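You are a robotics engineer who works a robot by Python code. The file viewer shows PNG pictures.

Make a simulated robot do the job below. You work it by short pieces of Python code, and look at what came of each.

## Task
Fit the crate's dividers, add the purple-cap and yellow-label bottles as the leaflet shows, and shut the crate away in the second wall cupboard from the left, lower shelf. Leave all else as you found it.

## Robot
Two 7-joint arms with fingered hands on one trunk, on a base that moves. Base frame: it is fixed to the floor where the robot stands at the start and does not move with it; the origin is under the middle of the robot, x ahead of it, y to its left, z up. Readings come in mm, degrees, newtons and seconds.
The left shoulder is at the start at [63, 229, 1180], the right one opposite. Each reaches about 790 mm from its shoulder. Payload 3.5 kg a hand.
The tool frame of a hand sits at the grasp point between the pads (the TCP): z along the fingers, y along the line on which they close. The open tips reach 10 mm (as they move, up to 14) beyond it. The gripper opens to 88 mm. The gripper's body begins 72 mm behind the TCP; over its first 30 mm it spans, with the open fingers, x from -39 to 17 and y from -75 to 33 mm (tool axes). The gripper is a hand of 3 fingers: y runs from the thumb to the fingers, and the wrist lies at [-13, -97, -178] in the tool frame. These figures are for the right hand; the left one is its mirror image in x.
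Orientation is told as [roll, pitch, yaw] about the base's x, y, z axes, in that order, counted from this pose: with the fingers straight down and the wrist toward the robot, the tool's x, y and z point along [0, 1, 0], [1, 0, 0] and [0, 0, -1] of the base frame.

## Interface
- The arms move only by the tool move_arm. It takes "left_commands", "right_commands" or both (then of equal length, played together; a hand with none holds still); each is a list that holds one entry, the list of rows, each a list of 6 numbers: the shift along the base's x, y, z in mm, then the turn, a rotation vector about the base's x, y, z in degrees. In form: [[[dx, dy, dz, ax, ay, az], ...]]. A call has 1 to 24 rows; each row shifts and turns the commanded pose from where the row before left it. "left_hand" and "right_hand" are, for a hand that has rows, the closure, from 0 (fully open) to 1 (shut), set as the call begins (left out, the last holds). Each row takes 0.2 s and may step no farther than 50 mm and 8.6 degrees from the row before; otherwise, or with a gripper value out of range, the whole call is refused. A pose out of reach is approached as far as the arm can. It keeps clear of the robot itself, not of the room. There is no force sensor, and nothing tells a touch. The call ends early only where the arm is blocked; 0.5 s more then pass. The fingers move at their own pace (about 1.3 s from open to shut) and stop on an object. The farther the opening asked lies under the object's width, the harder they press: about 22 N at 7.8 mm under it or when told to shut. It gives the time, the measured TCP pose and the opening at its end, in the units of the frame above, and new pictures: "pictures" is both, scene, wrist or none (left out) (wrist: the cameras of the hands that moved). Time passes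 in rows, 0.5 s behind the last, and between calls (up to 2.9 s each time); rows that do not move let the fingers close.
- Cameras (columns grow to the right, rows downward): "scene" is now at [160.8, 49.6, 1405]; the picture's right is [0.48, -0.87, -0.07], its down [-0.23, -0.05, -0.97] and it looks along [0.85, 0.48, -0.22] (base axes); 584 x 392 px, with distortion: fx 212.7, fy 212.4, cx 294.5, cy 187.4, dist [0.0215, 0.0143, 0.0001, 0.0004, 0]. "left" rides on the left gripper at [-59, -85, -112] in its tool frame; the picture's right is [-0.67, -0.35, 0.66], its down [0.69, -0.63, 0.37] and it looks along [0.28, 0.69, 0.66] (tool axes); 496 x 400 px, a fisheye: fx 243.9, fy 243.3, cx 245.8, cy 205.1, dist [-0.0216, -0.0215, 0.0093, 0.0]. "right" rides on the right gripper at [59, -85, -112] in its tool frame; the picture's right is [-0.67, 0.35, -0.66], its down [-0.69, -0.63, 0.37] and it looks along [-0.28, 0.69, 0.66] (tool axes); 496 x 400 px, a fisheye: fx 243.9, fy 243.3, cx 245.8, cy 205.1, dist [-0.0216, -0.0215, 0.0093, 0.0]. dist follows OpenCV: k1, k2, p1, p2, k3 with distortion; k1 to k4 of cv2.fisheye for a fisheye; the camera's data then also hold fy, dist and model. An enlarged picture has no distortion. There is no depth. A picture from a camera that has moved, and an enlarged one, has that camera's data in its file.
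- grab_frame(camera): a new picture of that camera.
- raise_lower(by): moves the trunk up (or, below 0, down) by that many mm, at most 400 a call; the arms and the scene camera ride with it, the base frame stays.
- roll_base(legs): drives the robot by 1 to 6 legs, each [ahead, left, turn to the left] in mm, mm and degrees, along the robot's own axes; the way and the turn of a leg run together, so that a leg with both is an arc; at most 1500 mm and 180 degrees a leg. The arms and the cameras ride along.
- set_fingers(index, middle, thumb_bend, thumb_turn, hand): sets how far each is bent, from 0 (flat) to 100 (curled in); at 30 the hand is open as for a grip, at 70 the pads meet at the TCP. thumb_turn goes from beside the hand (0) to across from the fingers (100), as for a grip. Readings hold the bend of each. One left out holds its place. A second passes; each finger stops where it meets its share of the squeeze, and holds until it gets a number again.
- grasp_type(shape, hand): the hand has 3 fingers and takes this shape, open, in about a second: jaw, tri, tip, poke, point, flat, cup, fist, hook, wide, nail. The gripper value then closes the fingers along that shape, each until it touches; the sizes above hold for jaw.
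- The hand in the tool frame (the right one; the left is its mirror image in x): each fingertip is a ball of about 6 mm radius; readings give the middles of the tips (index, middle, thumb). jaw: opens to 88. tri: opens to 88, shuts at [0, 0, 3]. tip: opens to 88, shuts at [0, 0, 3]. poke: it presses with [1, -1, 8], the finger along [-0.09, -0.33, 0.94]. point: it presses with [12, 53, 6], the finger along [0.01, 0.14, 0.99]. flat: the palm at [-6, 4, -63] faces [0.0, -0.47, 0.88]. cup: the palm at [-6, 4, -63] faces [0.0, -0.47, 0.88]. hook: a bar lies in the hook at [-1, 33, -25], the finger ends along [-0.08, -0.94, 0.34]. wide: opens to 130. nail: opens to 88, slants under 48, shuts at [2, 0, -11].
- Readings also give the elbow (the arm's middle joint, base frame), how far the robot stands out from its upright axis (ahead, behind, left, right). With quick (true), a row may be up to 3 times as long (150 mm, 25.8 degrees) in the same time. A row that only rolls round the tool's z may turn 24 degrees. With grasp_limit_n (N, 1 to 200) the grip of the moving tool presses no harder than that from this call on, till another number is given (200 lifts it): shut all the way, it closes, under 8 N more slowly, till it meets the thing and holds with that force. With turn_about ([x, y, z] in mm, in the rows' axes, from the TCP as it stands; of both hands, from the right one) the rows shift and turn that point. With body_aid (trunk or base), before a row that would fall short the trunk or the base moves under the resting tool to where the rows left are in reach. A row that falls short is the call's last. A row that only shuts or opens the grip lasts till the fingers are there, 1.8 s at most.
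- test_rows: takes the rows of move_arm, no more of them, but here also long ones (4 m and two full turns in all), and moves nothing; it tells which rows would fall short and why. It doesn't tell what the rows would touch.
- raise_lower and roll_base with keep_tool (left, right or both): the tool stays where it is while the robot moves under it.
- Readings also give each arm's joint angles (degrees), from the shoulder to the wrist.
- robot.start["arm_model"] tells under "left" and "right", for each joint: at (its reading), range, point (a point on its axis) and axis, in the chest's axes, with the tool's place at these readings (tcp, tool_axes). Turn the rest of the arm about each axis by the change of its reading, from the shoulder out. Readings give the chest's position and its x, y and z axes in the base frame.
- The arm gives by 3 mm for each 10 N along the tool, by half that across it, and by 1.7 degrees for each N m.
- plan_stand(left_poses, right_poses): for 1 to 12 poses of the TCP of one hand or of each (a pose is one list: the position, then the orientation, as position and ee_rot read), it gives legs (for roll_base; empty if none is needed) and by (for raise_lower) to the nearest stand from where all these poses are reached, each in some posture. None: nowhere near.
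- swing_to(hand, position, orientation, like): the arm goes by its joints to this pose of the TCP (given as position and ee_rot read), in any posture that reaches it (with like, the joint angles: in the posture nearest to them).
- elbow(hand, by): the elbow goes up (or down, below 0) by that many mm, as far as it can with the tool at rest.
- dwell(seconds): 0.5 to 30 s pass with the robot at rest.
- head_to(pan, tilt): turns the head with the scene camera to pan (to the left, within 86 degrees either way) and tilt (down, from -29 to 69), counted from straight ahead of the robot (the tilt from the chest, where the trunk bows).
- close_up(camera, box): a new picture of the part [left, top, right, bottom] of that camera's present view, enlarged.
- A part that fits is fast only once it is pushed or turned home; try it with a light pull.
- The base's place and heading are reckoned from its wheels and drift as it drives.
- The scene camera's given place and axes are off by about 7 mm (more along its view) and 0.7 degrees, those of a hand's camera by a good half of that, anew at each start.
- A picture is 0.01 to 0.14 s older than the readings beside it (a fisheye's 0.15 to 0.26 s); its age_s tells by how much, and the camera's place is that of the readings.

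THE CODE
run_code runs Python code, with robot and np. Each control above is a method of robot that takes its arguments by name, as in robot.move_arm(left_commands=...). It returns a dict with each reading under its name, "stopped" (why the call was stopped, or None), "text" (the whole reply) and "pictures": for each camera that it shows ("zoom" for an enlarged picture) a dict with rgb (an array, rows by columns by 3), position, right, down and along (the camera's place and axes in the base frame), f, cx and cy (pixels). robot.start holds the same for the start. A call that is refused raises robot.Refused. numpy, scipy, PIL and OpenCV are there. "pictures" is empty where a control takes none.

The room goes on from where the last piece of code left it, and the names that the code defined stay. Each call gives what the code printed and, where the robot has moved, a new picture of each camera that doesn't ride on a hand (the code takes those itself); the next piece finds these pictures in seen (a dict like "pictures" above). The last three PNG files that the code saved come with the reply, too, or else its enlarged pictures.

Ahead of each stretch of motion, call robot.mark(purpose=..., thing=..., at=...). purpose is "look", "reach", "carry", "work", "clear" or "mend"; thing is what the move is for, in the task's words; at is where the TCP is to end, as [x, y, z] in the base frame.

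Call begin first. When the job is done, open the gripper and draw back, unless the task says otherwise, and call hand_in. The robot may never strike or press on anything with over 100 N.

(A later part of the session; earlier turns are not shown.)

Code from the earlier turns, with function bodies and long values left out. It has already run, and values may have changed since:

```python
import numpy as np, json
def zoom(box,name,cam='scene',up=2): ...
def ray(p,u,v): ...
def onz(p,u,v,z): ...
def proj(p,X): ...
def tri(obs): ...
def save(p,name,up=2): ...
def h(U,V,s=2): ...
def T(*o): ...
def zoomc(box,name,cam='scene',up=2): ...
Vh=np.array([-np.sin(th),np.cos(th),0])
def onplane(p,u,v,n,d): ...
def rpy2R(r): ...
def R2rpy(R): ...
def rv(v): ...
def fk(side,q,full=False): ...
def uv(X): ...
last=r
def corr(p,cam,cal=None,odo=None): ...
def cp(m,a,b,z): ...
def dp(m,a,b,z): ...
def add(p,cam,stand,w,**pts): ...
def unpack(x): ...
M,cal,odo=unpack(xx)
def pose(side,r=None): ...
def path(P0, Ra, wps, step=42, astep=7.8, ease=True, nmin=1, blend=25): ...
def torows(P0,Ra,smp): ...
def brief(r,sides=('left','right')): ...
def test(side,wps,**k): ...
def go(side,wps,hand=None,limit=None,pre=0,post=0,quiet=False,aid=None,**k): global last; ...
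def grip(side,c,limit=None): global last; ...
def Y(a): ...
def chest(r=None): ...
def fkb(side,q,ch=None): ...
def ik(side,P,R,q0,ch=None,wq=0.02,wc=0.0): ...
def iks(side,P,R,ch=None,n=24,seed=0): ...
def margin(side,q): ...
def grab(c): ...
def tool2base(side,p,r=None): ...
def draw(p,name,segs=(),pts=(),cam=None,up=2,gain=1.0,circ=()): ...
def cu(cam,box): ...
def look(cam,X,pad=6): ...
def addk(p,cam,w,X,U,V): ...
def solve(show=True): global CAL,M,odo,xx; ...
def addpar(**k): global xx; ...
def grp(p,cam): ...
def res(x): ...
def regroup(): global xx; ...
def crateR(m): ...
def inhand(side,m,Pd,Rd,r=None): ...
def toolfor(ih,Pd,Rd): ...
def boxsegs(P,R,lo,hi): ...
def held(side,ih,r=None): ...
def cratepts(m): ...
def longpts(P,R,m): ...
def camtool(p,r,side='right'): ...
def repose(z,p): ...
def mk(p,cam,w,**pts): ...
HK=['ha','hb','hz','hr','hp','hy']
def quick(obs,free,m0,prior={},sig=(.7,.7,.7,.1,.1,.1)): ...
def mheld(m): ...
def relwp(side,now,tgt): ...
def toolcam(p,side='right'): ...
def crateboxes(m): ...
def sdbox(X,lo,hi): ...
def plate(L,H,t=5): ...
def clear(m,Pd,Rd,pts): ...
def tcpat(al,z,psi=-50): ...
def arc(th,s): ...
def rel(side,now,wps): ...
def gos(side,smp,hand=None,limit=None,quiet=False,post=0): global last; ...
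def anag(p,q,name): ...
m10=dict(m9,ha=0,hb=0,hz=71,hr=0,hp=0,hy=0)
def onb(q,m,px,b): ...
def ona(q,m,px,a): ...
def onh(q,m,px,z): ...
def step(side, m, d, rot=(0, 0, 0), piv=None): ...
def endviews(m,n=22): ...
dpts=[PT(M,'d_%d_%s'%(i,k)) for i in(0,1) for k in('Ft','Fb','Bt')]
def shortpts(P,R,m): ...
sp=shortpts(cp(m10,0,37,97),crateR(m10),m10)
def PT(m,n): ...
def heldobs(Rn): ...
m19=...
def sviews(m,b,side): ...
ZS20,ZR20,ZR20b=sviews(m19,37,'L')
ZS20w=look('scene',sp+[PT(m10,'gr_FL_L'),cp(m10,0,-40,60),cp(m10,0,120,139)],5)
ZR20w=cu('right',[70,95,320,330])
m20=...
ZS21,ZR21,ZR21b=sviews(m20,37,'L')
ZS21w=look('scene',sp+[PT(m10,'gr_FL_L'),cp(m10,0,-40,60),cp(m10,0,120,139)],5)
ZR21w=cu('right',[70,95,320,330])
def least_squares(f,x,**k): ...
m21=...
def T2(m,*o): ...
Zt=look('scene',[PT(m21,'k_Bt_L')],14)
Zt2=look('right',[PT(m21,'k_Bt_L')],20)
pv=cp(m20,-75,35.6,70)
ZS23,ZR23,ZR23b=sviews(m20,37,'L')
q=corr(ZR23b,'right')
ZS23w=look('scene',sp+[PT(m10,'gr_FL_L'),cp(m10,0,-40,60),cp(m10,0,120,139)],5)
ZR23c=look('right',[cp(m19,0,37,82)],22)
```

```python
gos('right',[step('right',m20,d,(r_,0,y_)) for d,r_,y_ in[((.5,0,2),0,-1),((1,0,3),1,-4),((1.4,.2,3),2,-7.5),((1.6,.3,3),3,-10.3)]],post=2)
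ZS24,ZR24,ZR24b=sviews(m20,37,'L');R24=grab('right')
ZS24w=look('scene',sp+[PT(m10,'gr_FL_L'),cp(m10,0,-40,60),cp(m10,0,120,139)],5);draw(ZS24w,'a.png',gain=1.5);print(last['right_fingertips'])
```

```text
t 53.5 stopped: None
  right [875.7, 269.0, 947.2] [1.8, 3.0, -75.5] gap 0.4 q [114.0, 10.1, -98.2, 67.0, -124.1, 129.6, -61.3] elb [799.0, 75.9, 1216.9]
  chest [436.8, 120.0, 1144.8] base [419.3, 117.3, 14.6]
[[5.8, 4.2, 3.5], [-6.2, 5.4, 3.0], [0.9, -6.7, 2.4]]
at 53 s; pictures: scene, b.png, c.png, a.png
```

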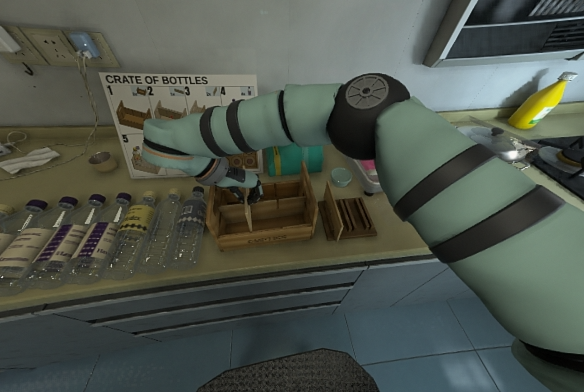

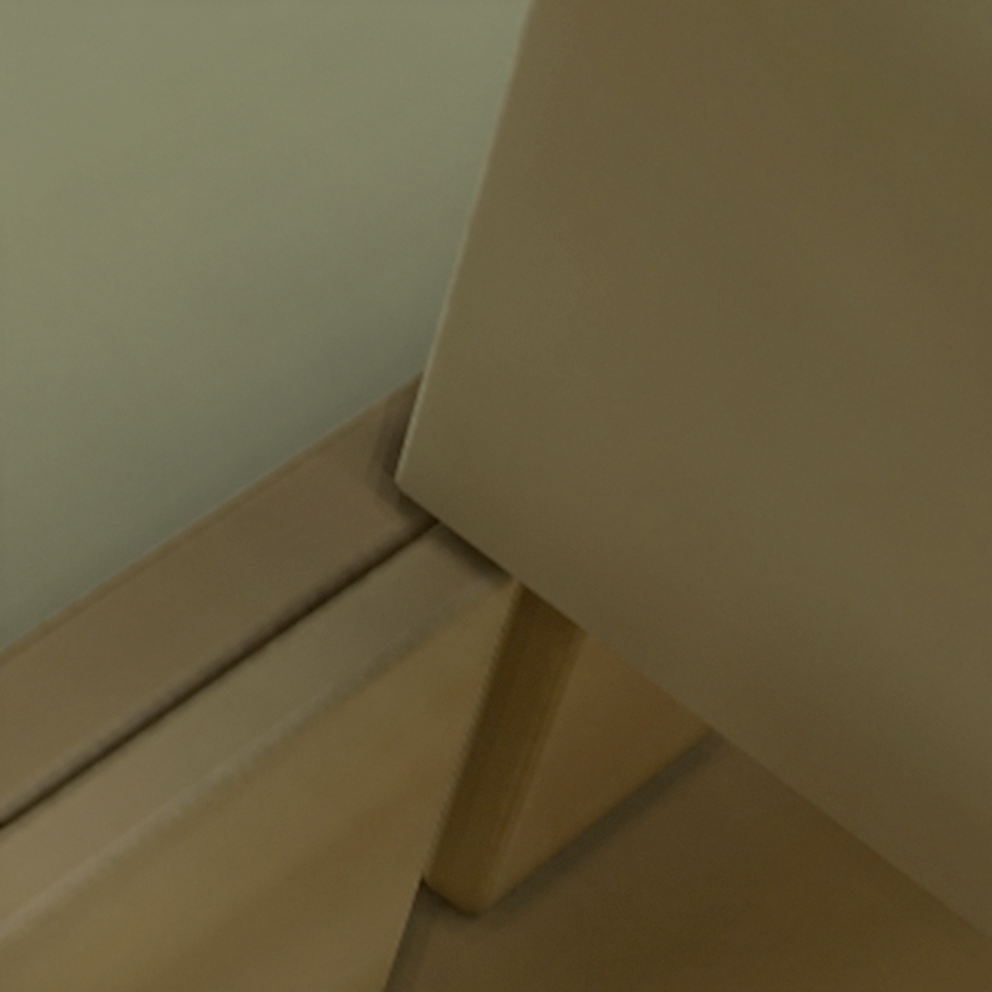

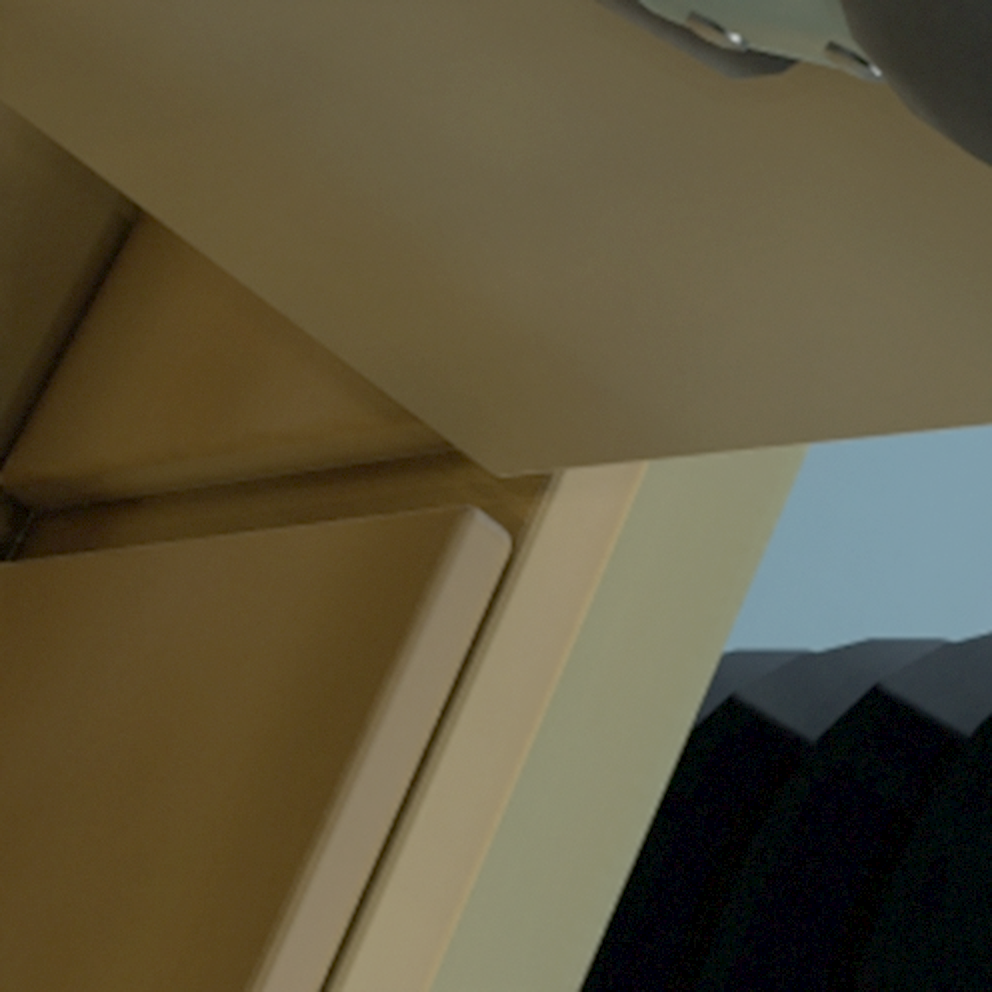

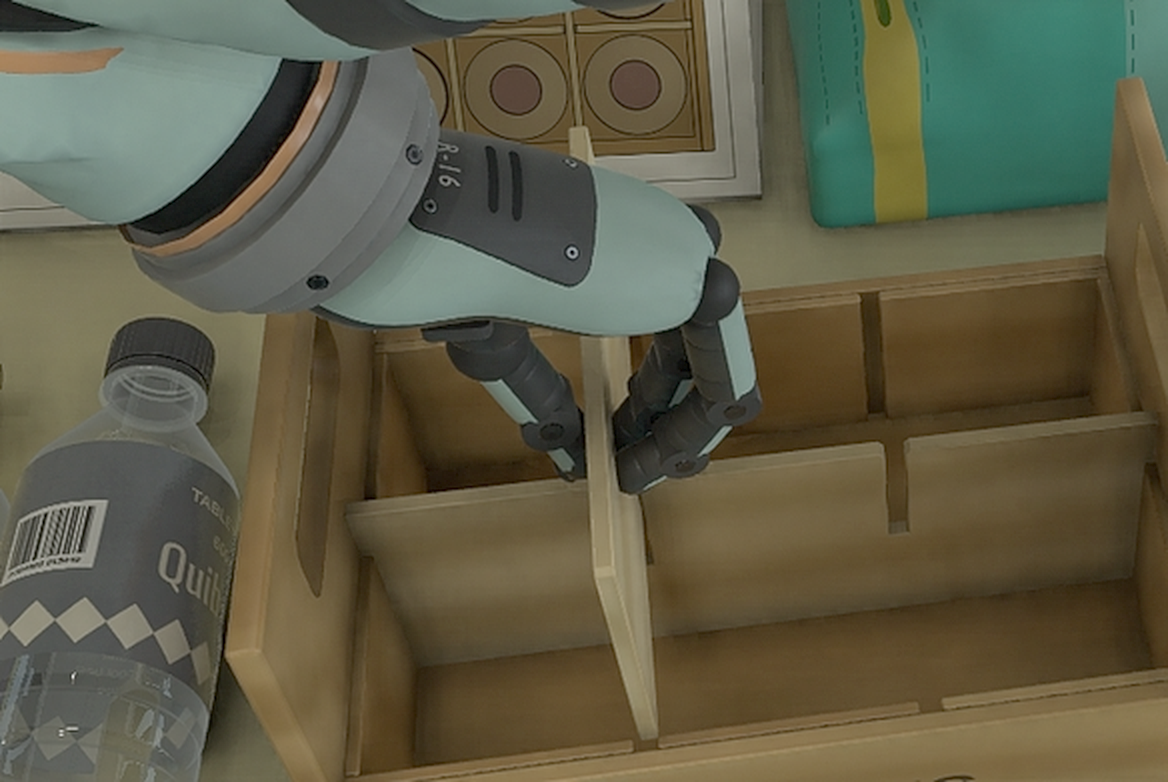

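```python
ZR24w=cu('right',[70,95,320,330]);draw(ZR24w,'b.png',gain=1.5);draw(ZS24,'a.png',gain=1.5)
ZR24c=look('right',[cp(m19,0,37,82)],22);draw(ZR24c,'c.png',gain=1.6);
```

```text
at 53 s; pictures: b.png, a.png, c.png
```

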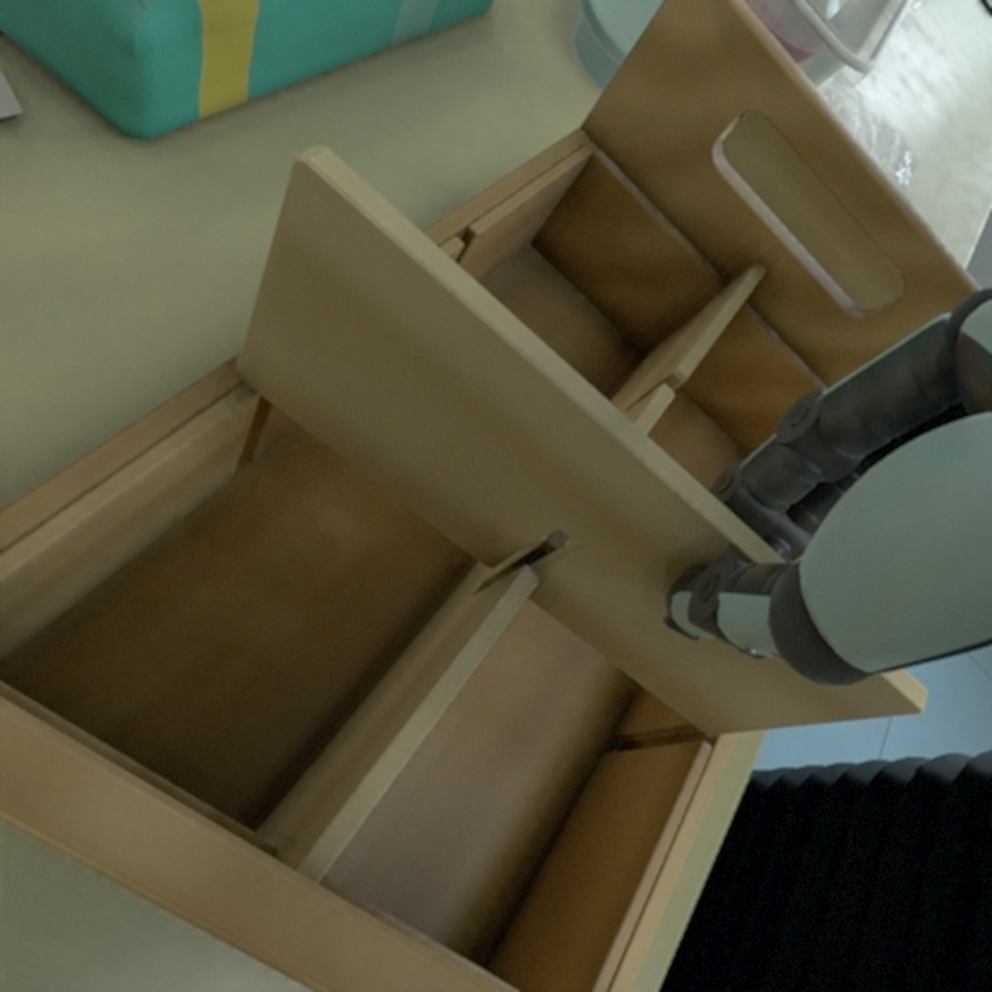

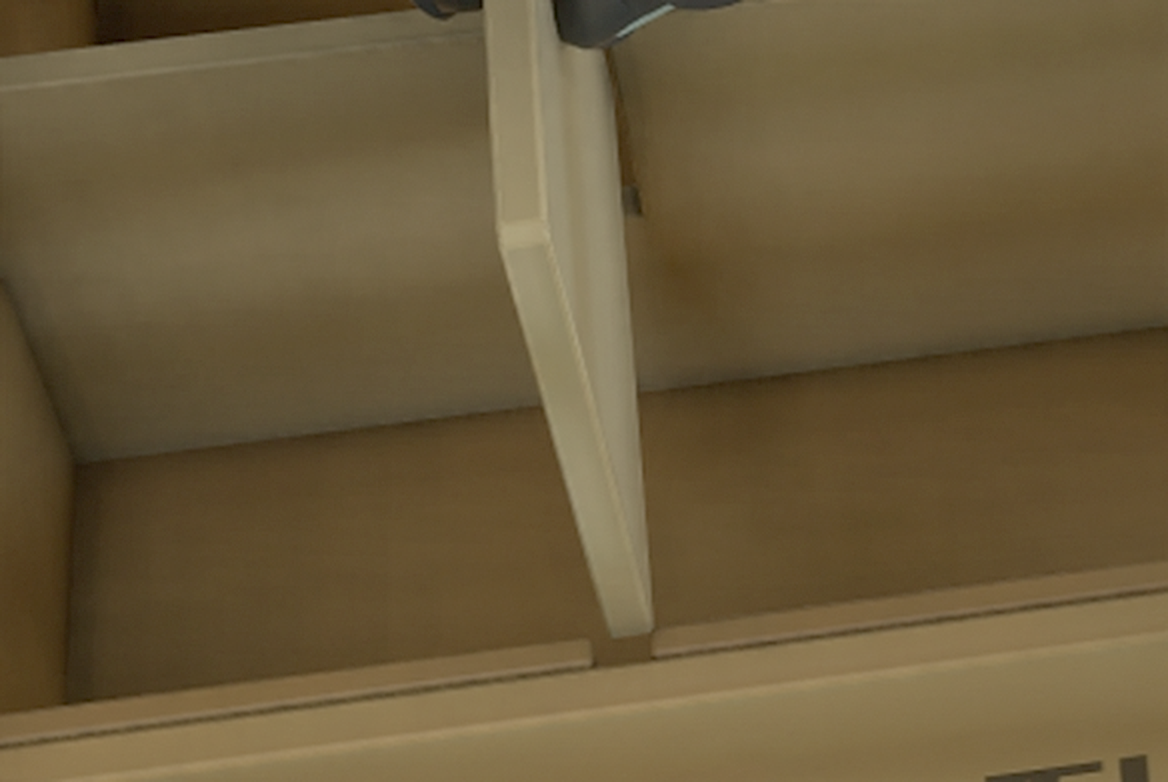

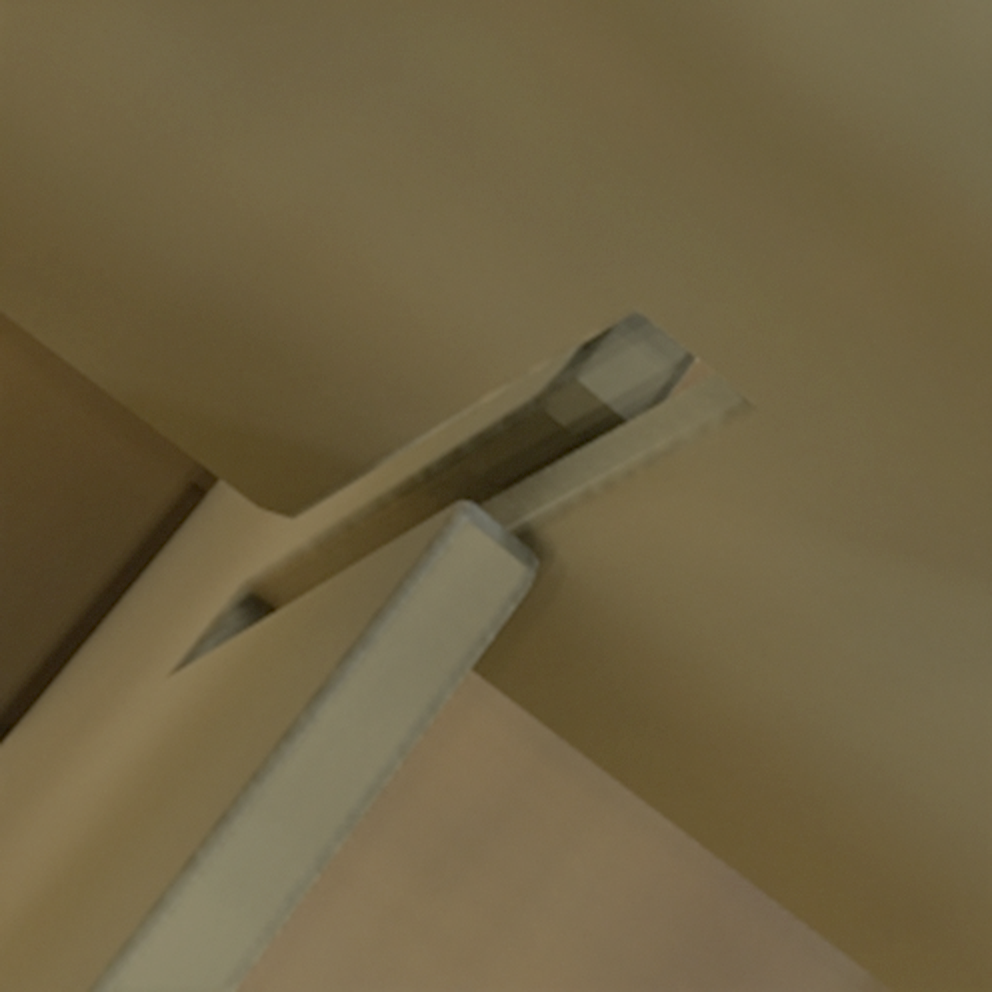

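```python
o24=mk(ZS24w,'scene',1,k_Bt_L=(569,129),k_Bt_R=(587,127),gr_FR_L=(918,703),gr_FR_R=(942,700),gr_BR_L=(861,299),gr_BR_R=(880,297),top_FL_o=(226,655),top_FL_i=(260,652),top_BR_i=(1117,80),top_BR_o=(1143,78))
o24+=mk(ZR24w,'right',.8,k_Bt_L=(296,158),k_Ft_L=(922,712),gr_BR_R=(474,238))+mk(ZR24c,'right',.25,k_Bs_L=(630,309),k_Fs_L=(757,405))
o24+=mk(ZR24,'right',.3,k_Bb_L=(394,487))+mk(ZR24b,'right',.3,k_Fb_L=(500,477),gr_FL_L=(472,505))
o24+=mk(ZS24,'scene',.7,k_Fb_L=(612,638),k_Fb_R=(653,633),gr_FL_L=(590,639),gr_FL_R=(653,631),k_Ft_L=(499,238),k_Ft_R=(548,234))
m24=quick(o24,HK+['cx','cy','z0','yaw'],dict(m20,hb=36,hy=0,ha=2,hz=68,Ls=149),prior=dict(cx=1,cy=1,z0=1,yaw=.3),sig=(1.2,1.2,1.2,.12,.12,.12))
for n in('k_Fb_L','k_Bb_L','k_Bt_L','k_Ft_L'): print(n,(PT(m24,n)-cp(m24,0,0,0))@crateR(m24))
print(T2(m24,(ZS24,'scene',612,638),(ZR24b,'right',500,477)),T2(m24,(ZS24,'scene',591,667),(ZR24b,'right',514,540)))
```

```text
{'ha': (1.89, 0.29), 'hb': (37.66, 0.29), 'hz': (66.6, 0.39), 'hr': (-0.56, 0.22), 'hp': (-0.83, 0.17), 'hy': (1.45, 0.15), 'cx': (908.23, 0.72), 'cy': (240.05, 0.73), 'z0': (820.11, 0.73), 'yaw': (14.75, 0.12)}
rms 0.88 [('right', 'gr_BR_R', [0.3, -2.9]), ('right', 'k_Fs_L', [-2.3, -0.2])]
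k_Fb_L [-72.6  38.3  65.5]
k_Bb_L [76.3 42.  67.6]
k_Bt_L [ 75.2  42.8 144.7]
k_Ft_L [-73.8  39.  142.5]
(array([-72.9,  37.8,  65.7]), [0.0, 0.0]) (array([-75.7,  40. ,  65.1]), [0.2, 0.2])
at 53 s; pictures: none, as the robot has not moved
```

```python
now=mheld(m24)
gos('right',[relwp('right',now,(cp(m24,0,36.9,z),crateR(m24)@rv([0,-.5,0]))) for z in(67.5,67,65,62.5,60)],post=1)
ZS25,ZR25,ZR25b=sviews(m24,37,'L');R25=grab('right')
```

```text
t 55.0 stopped: None
  right [872.9, 266.9, 940.1] [1.5, 3.5, -76.9] gap 0.0 q [112.9, 10.2, -97.9, 67.0, -123.7, 129.4, -59.8] elb [802.9, 72.2, 1209.8]
  chest [436.9, 119.9, 1144.8] base [419.3, 117.3, 14.6]
at 55 s; pictures: scene, a.png, b.png, c.png
```

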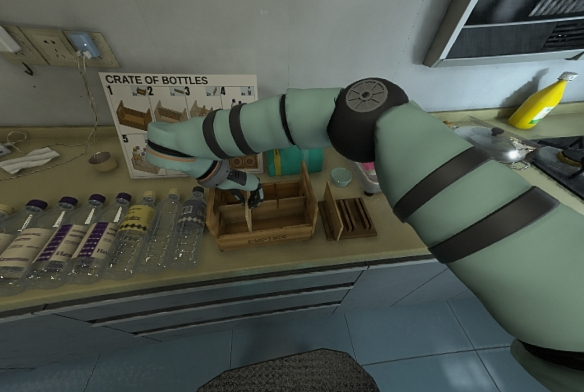

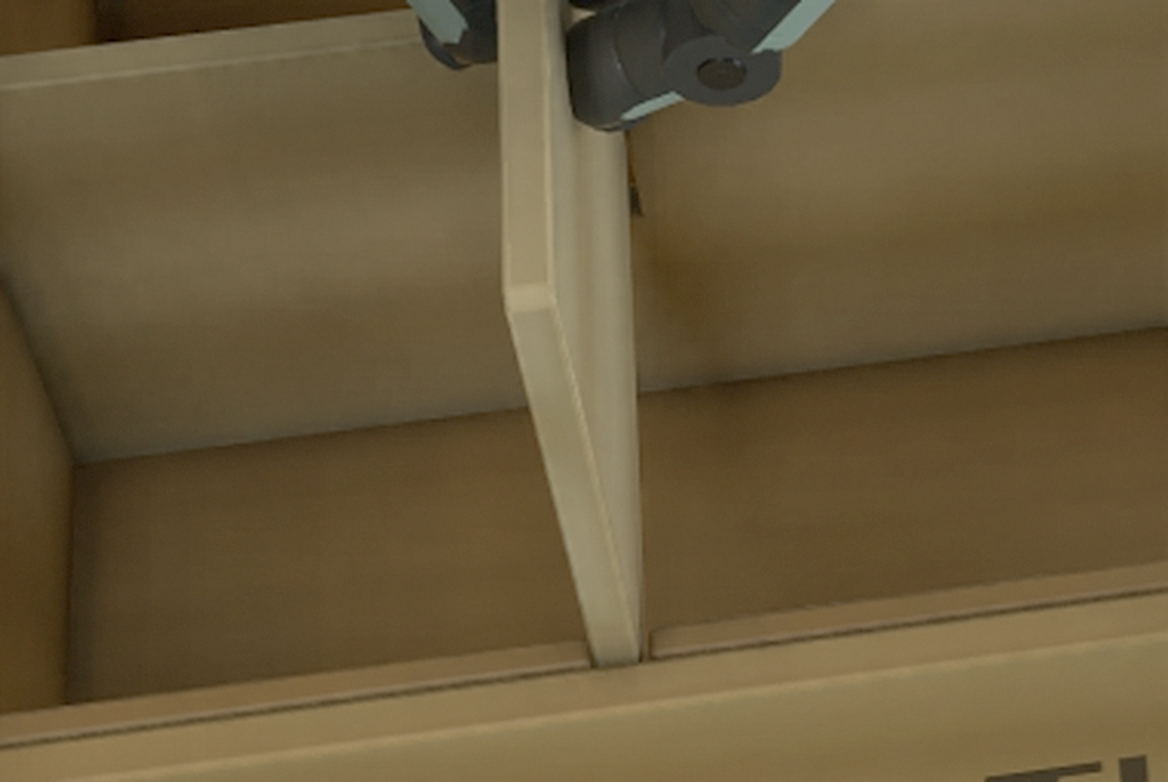

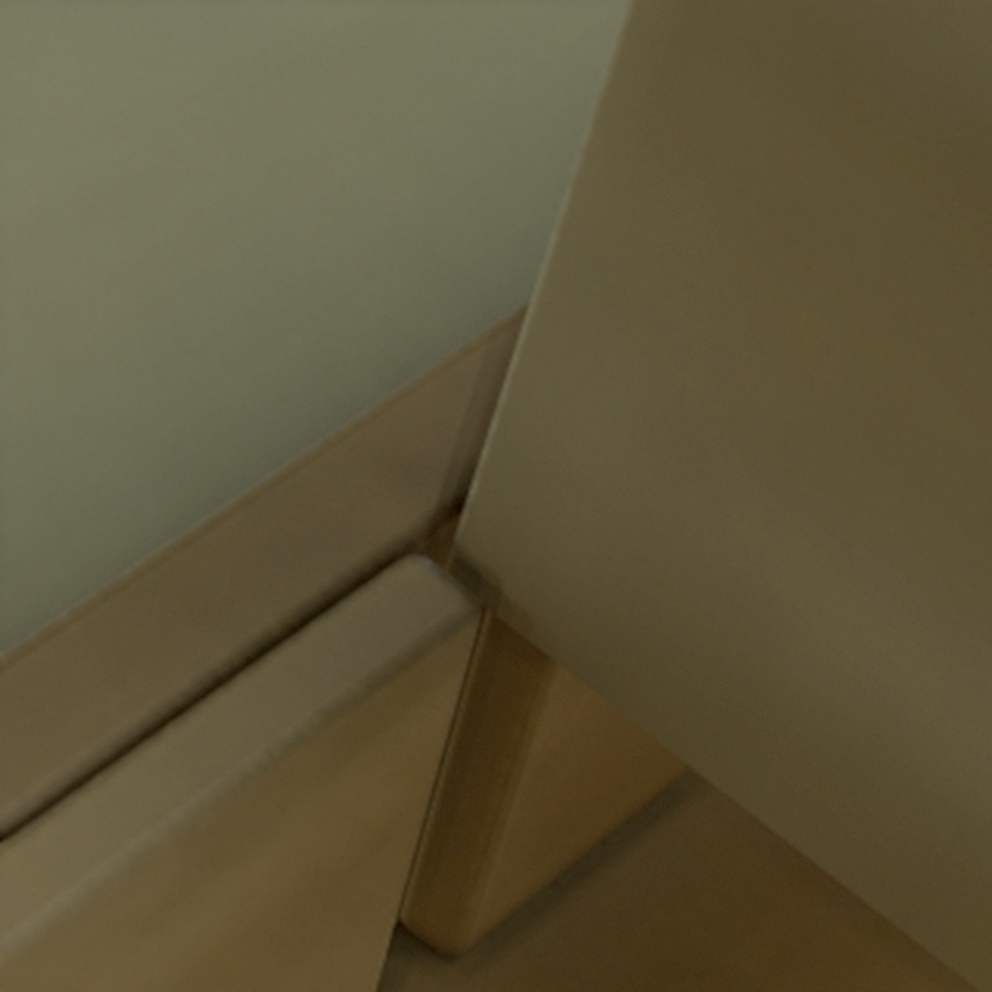

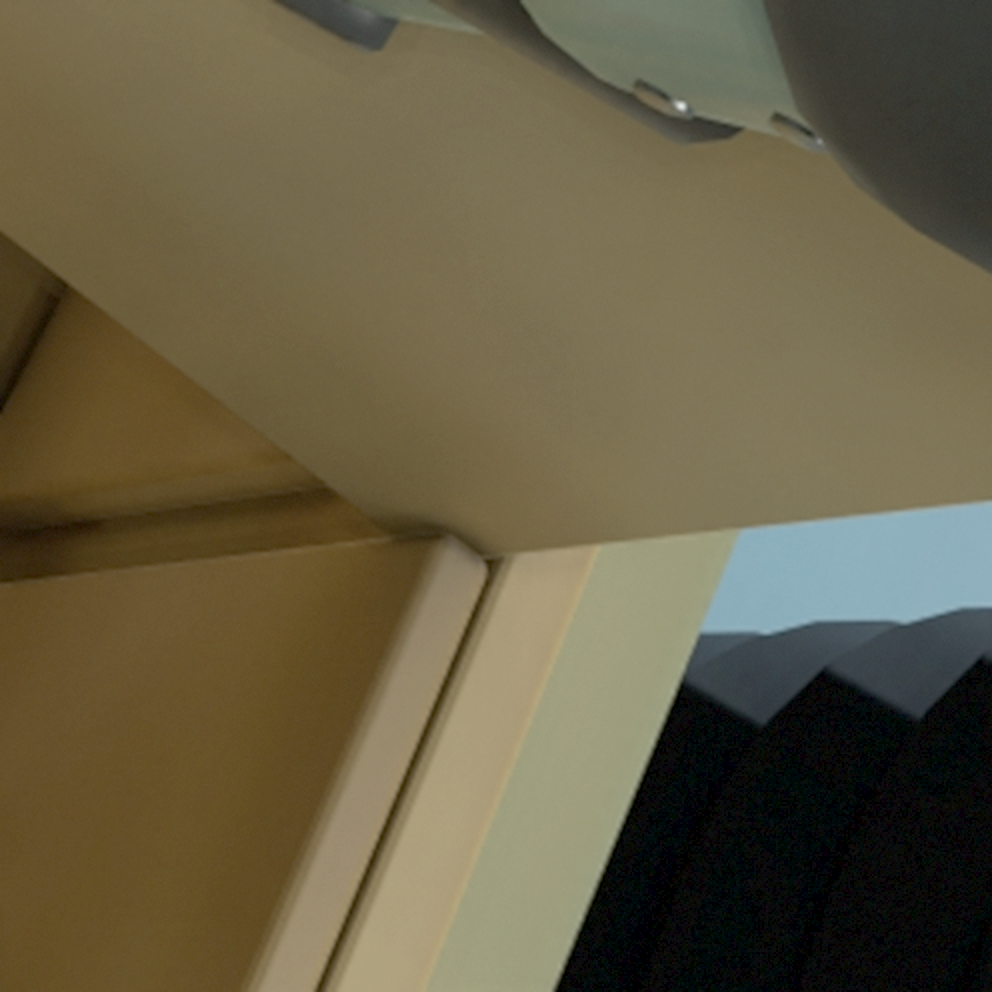

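```python
q=corr(ZR25,'right')
print('groove L wall',onh(q,m24,(420,551),65.1),'inner',onh(q,m24,(487,603),65.1))
for z in(66,65,63,61): print(z,onh(q,m24,(448,570),z))
print('edge at a=74.5',ona(q,m24,(458,540),74.5),ona(q,m24,(632,5),74.5),'bottom edge at b=39.3',onb(q,m24,(500,616),39.3),onb(q,m24,(980,985),39.3))
q=corr(ZR25b,'right');print('front bottom edge',onb(q,m24,(375,528),39.8),onb(q,m24,(5,237),39.8),'groove',onh(q,m24,(449,535),65.1))
ZS25w=look('scene',sp+[PT(m10,'gr_FL_L'),cp(m10,0,-40,60),cp(m10,0,120,139)],5);draw(ZS25w,'a.png',gain=1.5);
```

```text
groove L wall [74.9 41.4 65.1] inner [71.5 41.4 65.1]
66 [73.4 41.7 66. ]
65 [73.6 41.3 65. ]
63 [74.1 40.4 63. ]
61 [74.7 39.6 61. ]
edge at a=74.5 [74.5 39.7 64.6] [ 74.5  37.6 107.8] bottom edge at b=39.3 [72.1 39.3 59.7] [45.6 39.3 59.4]
front bottom edge [-71.9  39.8  56.5] [-43.9  39.8  57.6] groove [-71.3  41.2  65.1]
at 55 s; pictures: a.png
```

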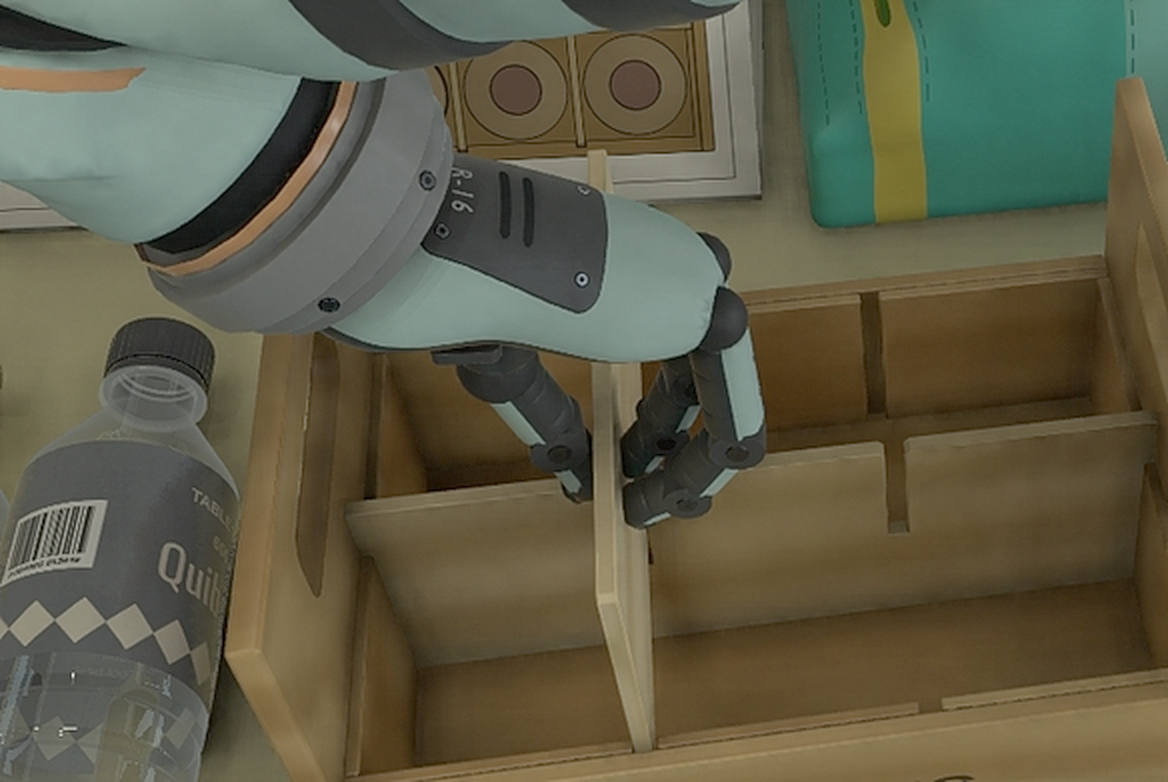

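```python
gos('right',[step('right',m24,(0,b_,-z)) for b_,z in[(.5,4),(1,11),(1.3,19),(1.3,28),(1.3,38),(1.3,46),(1.3,52),(1.3,55)]])
ZS26=look('scene',sp+[PT(m10,'gr_FL_L'),cp(m10,0,-40,60),cp(m10,0,120,139)],5);draw(ZS26,'a.png',gain=1.5)
R26=grab('right');ZR26=cu('right',[70,95,320,330]);draw(ZR26,'b.png',gain=1.5)
P,R=toolcam(R26);print((P-cp(m24,0,0,0))@crateR(m24))
```

```text
t 56.8 stopped: None
  right [873.4, 268.5, 888.6] [1.3, 3.2, -76.8] gap 0.0 q [104.8, 6.4, -97.8, 62.8, -128.7, 126.3, -57.6] elb [799.8, 76.5, 1168.8]
  chest [435.2, 119.2, 1148.8] base [419.3, 117.3, 14.6]
[-26.5  37.8  66.1]
at 57 s; pictures: scene, a.png, b.png
```

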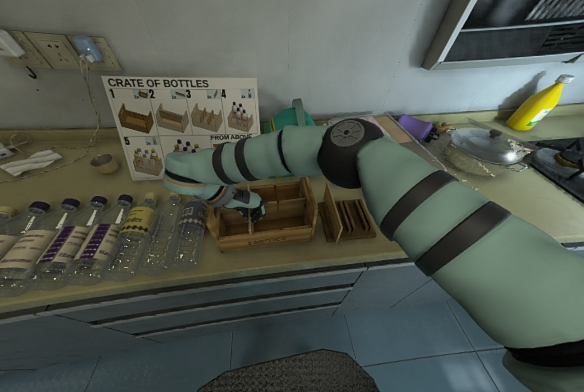

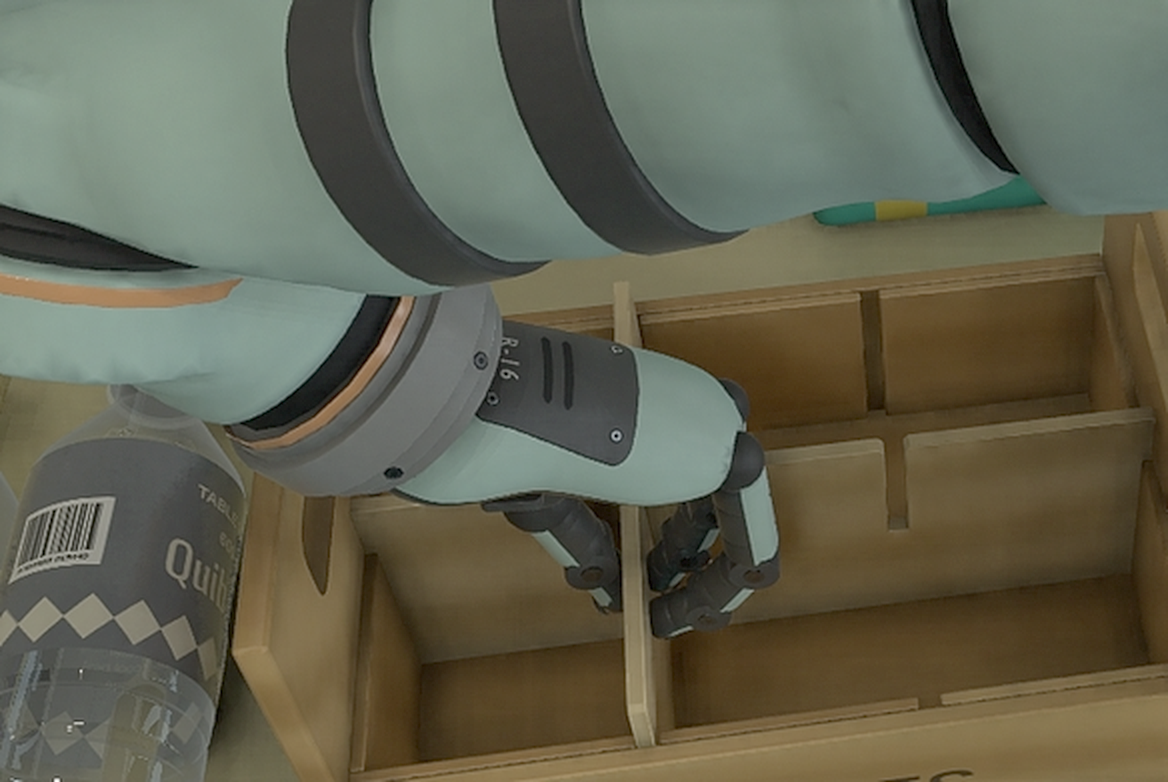

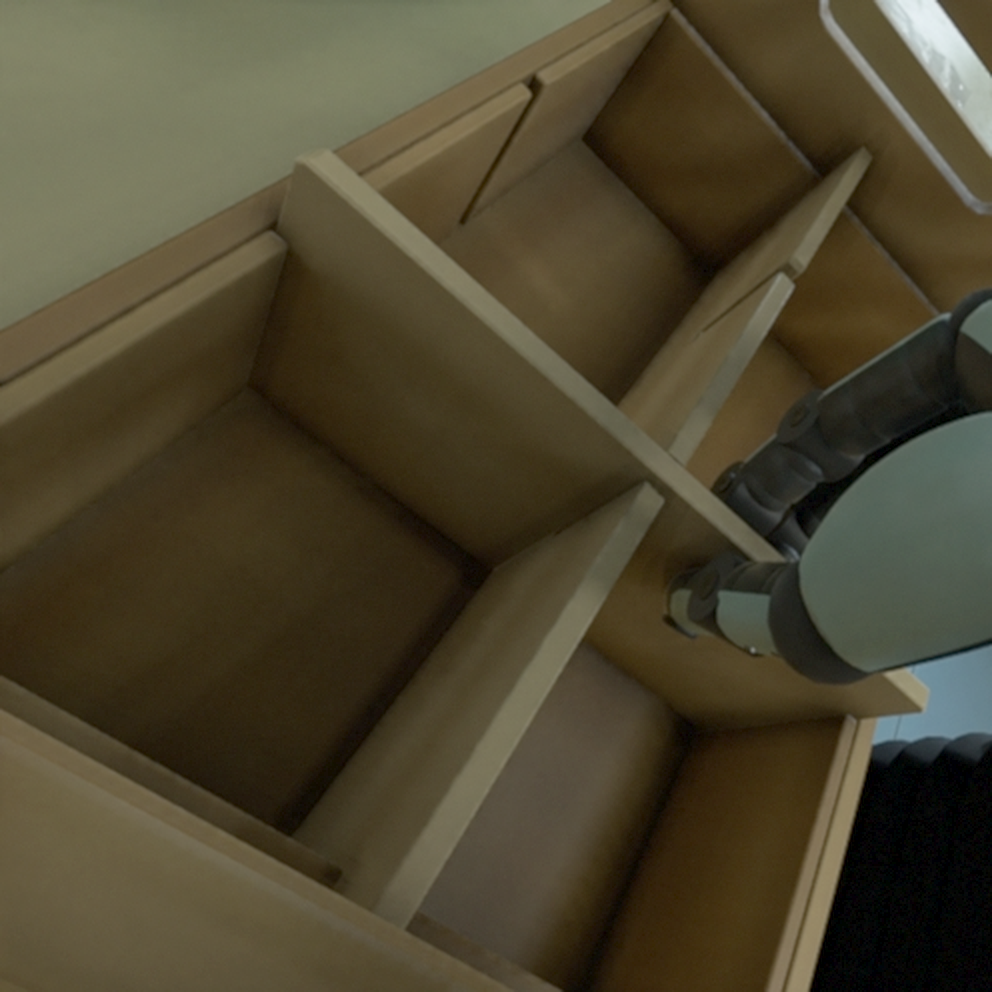

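```python
robot.mark(purpose='clear',thing='short divider',at=list(cp(m24,-25,30,170)))
grip('right',0.58)
G=dp(M,-25,M['dsp'],M['dh']-14);Rg=Y(M['dyaw']-90);Gt=G+Rg@np.array([0,1.5,0])
P,R=pose('right')
robot.mark(purpose='reach',thing='second short divider',at=list(Gt))
go('right',[(P+[0,0,60],R),(cp(m24,-25,-10,178),Rg),(Gt+[0,0,105]+Vh*25,Rg),(Gt+[0,0,60],Rg),(Gt+[0,0,30],Rg)],step=38,blend=18)
ZS27=look('scene',dpts[:3]+[G+[0,0,80],cp(m24,0,-100,139)],10);draw(ZS27,'a.png',cam='scene',pts=dpts[:3],gain=1.4)
ZS27c=look('scene',cratepts(m24),6);draw(ZS27c,'b.png',cam='scene',pts=cratepts(m24)+[cp(m24,a,37+b,82) for a in(-74.5,74.5) for b in(-2.5,2.5)]+[cp(m24,-2.5,112,82)],gain=1.5);
```

```text
t 58.3 stopped: None
  right [873.2, 268.8, 888.3] [1.4, 3.5, -77.0] gap 37.0 q [104.7, 6.4, -97.7, 62.8, -128.7, 126.2, -57.5] elb [799.8, 76.5, 1168.8]
  chest [434.9, 119.5, 1148.8] base [419.3, 117.3, 14.6]
  tips [[4.5, 24.3, 3.2], [-9.7, 23.9, 3.1], [-0.3, -26.0, 2.1]] [54.0, 54.0, 54.0, 100.0]
t 61.5 stopped: None
  right [904.3, 46.9, 921.3] [0.0, 0.0, -77.3] gap 37.0 q [106.4, 47.3, -102.8, 107.6, -131.5, 123.8, -52.5] elb [845.1, -118.0, 1227.3]
  chest [436.5, 119.6, 1144.8] base [419.3, 117.3, 14.6]
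at 61 s; pictures: scene, a.png, b.png
```

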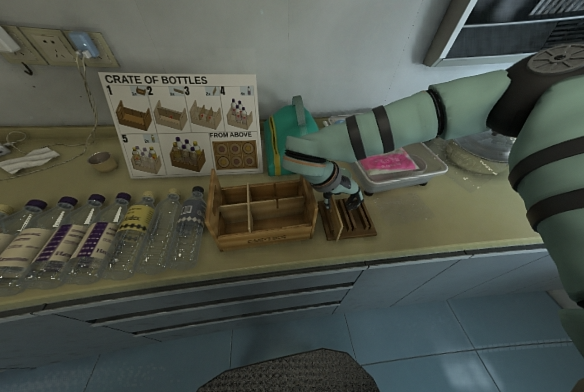

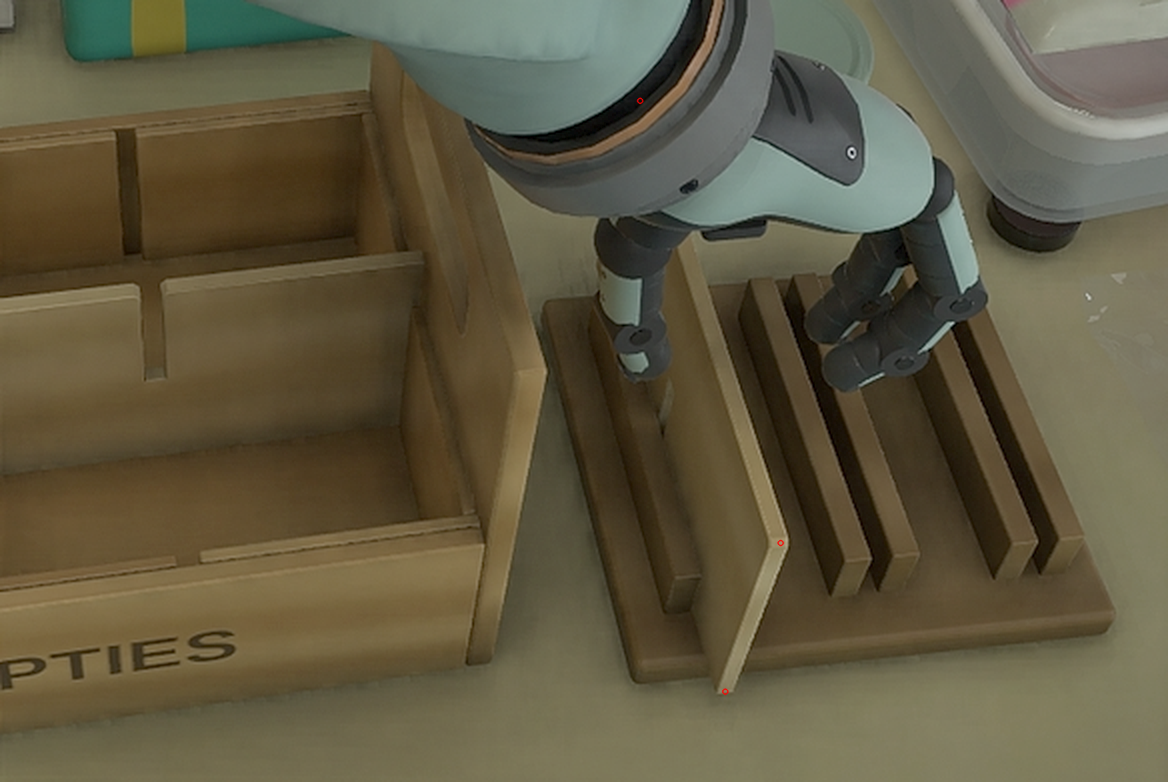

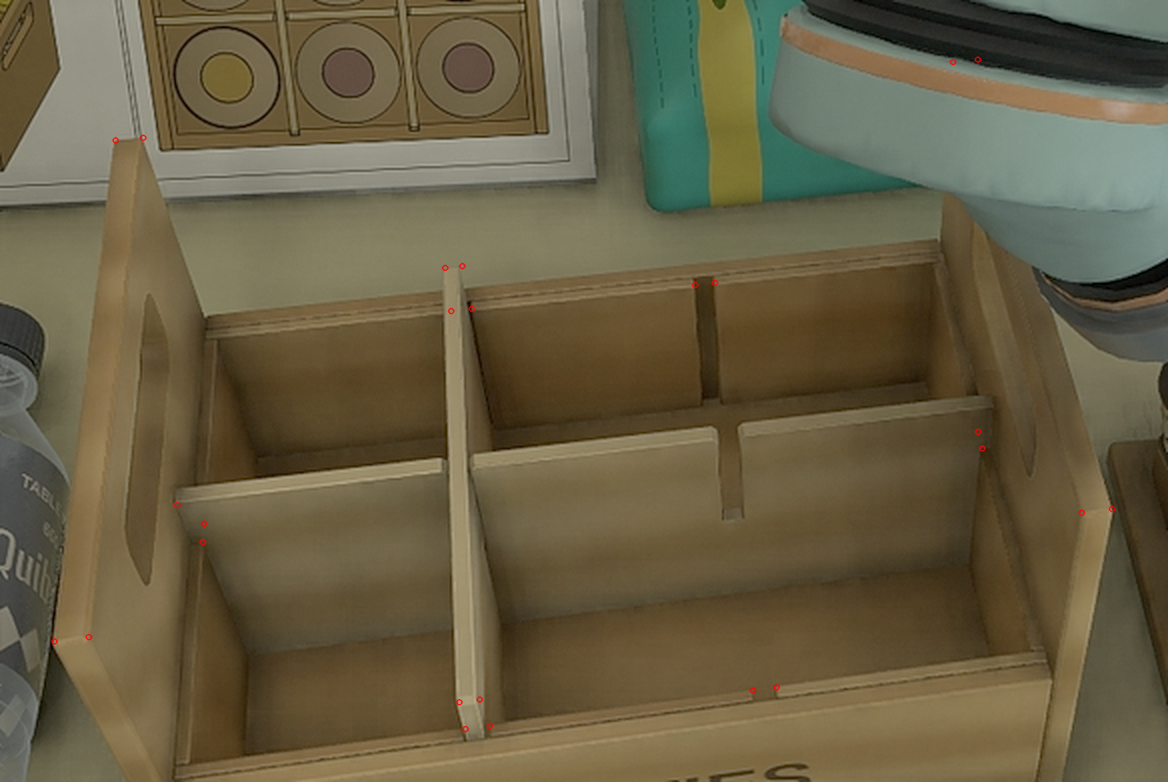

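```python
go('right',[(Gt,Rg)],step=20,quiet=True)
grip('right',1.0)
P,R=pose('right')
Rc=Y(m24['yaw']-90)
Tg=cp(m24,-25,-37-1.5,92+63)
robot.mark(purpose='carry',thing='second short divider',at=list(cp(m24,-25,-38.5,68)))
go('right',[(P+[0,0,60],R),(P+[0,0,152],R),(cp(m24,-25,-90,226),Rc),(cp(m24,-25,-45,212),Rc),(Tg,Rc)],step=38,blend=20,post=1)
R28=grab('right')
sp=shortpts(cp(m24,0,-37,92),crateR(m24),m24)
def wide(m,b):
    a=look('scene',shortpts(cp(m,0,b,85),crateR(m),m)+[cp(m,-75,b,60),cp(m,0,50,60),cp(m,-80,-122,139)],6);draw(a,'a.png',gain=1.5)
    c=cu('right',[70,95,320,330]);draw(c,'b.png',gain=1.5);return a,c
ZS28,ZR28=wide(m24,-37)
```

```text
t 64.7 stopped: None
  right [899.8, 51.4, 895.1] [0.0, -0.1, -77.9] gap 2.2 q [101.3, 44.9, -101.9, 105.8, -134.6, 123.5, -50.3] elb [853.6, -110.1, 1207.4]
  chest [436.9, 117.4, 1147.9] base [419.3, 117.3, 14.6]
  tips [[6.6, 5.0, 3.1], [-8.7, 5.2, 3.2], [0.9, -7.2, 2.3]] [70.0, 70.0, 68.0, 100.0]
t 68.3 stopped: None
  right [891.9, 196.2, 974.6] [0.3, 0.2, -75.3] gap 0.4 q [115.4, 23.5, -99.1, 81.9, -125.4, 132.3, -62.9] elb [823.2, 13.2, 1246.0]
  chest [436.2, 119.2, 1144.6] base [419.3, 117.3, 14.6]
at 68 s; pictures: scene, a.png, b.png
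```

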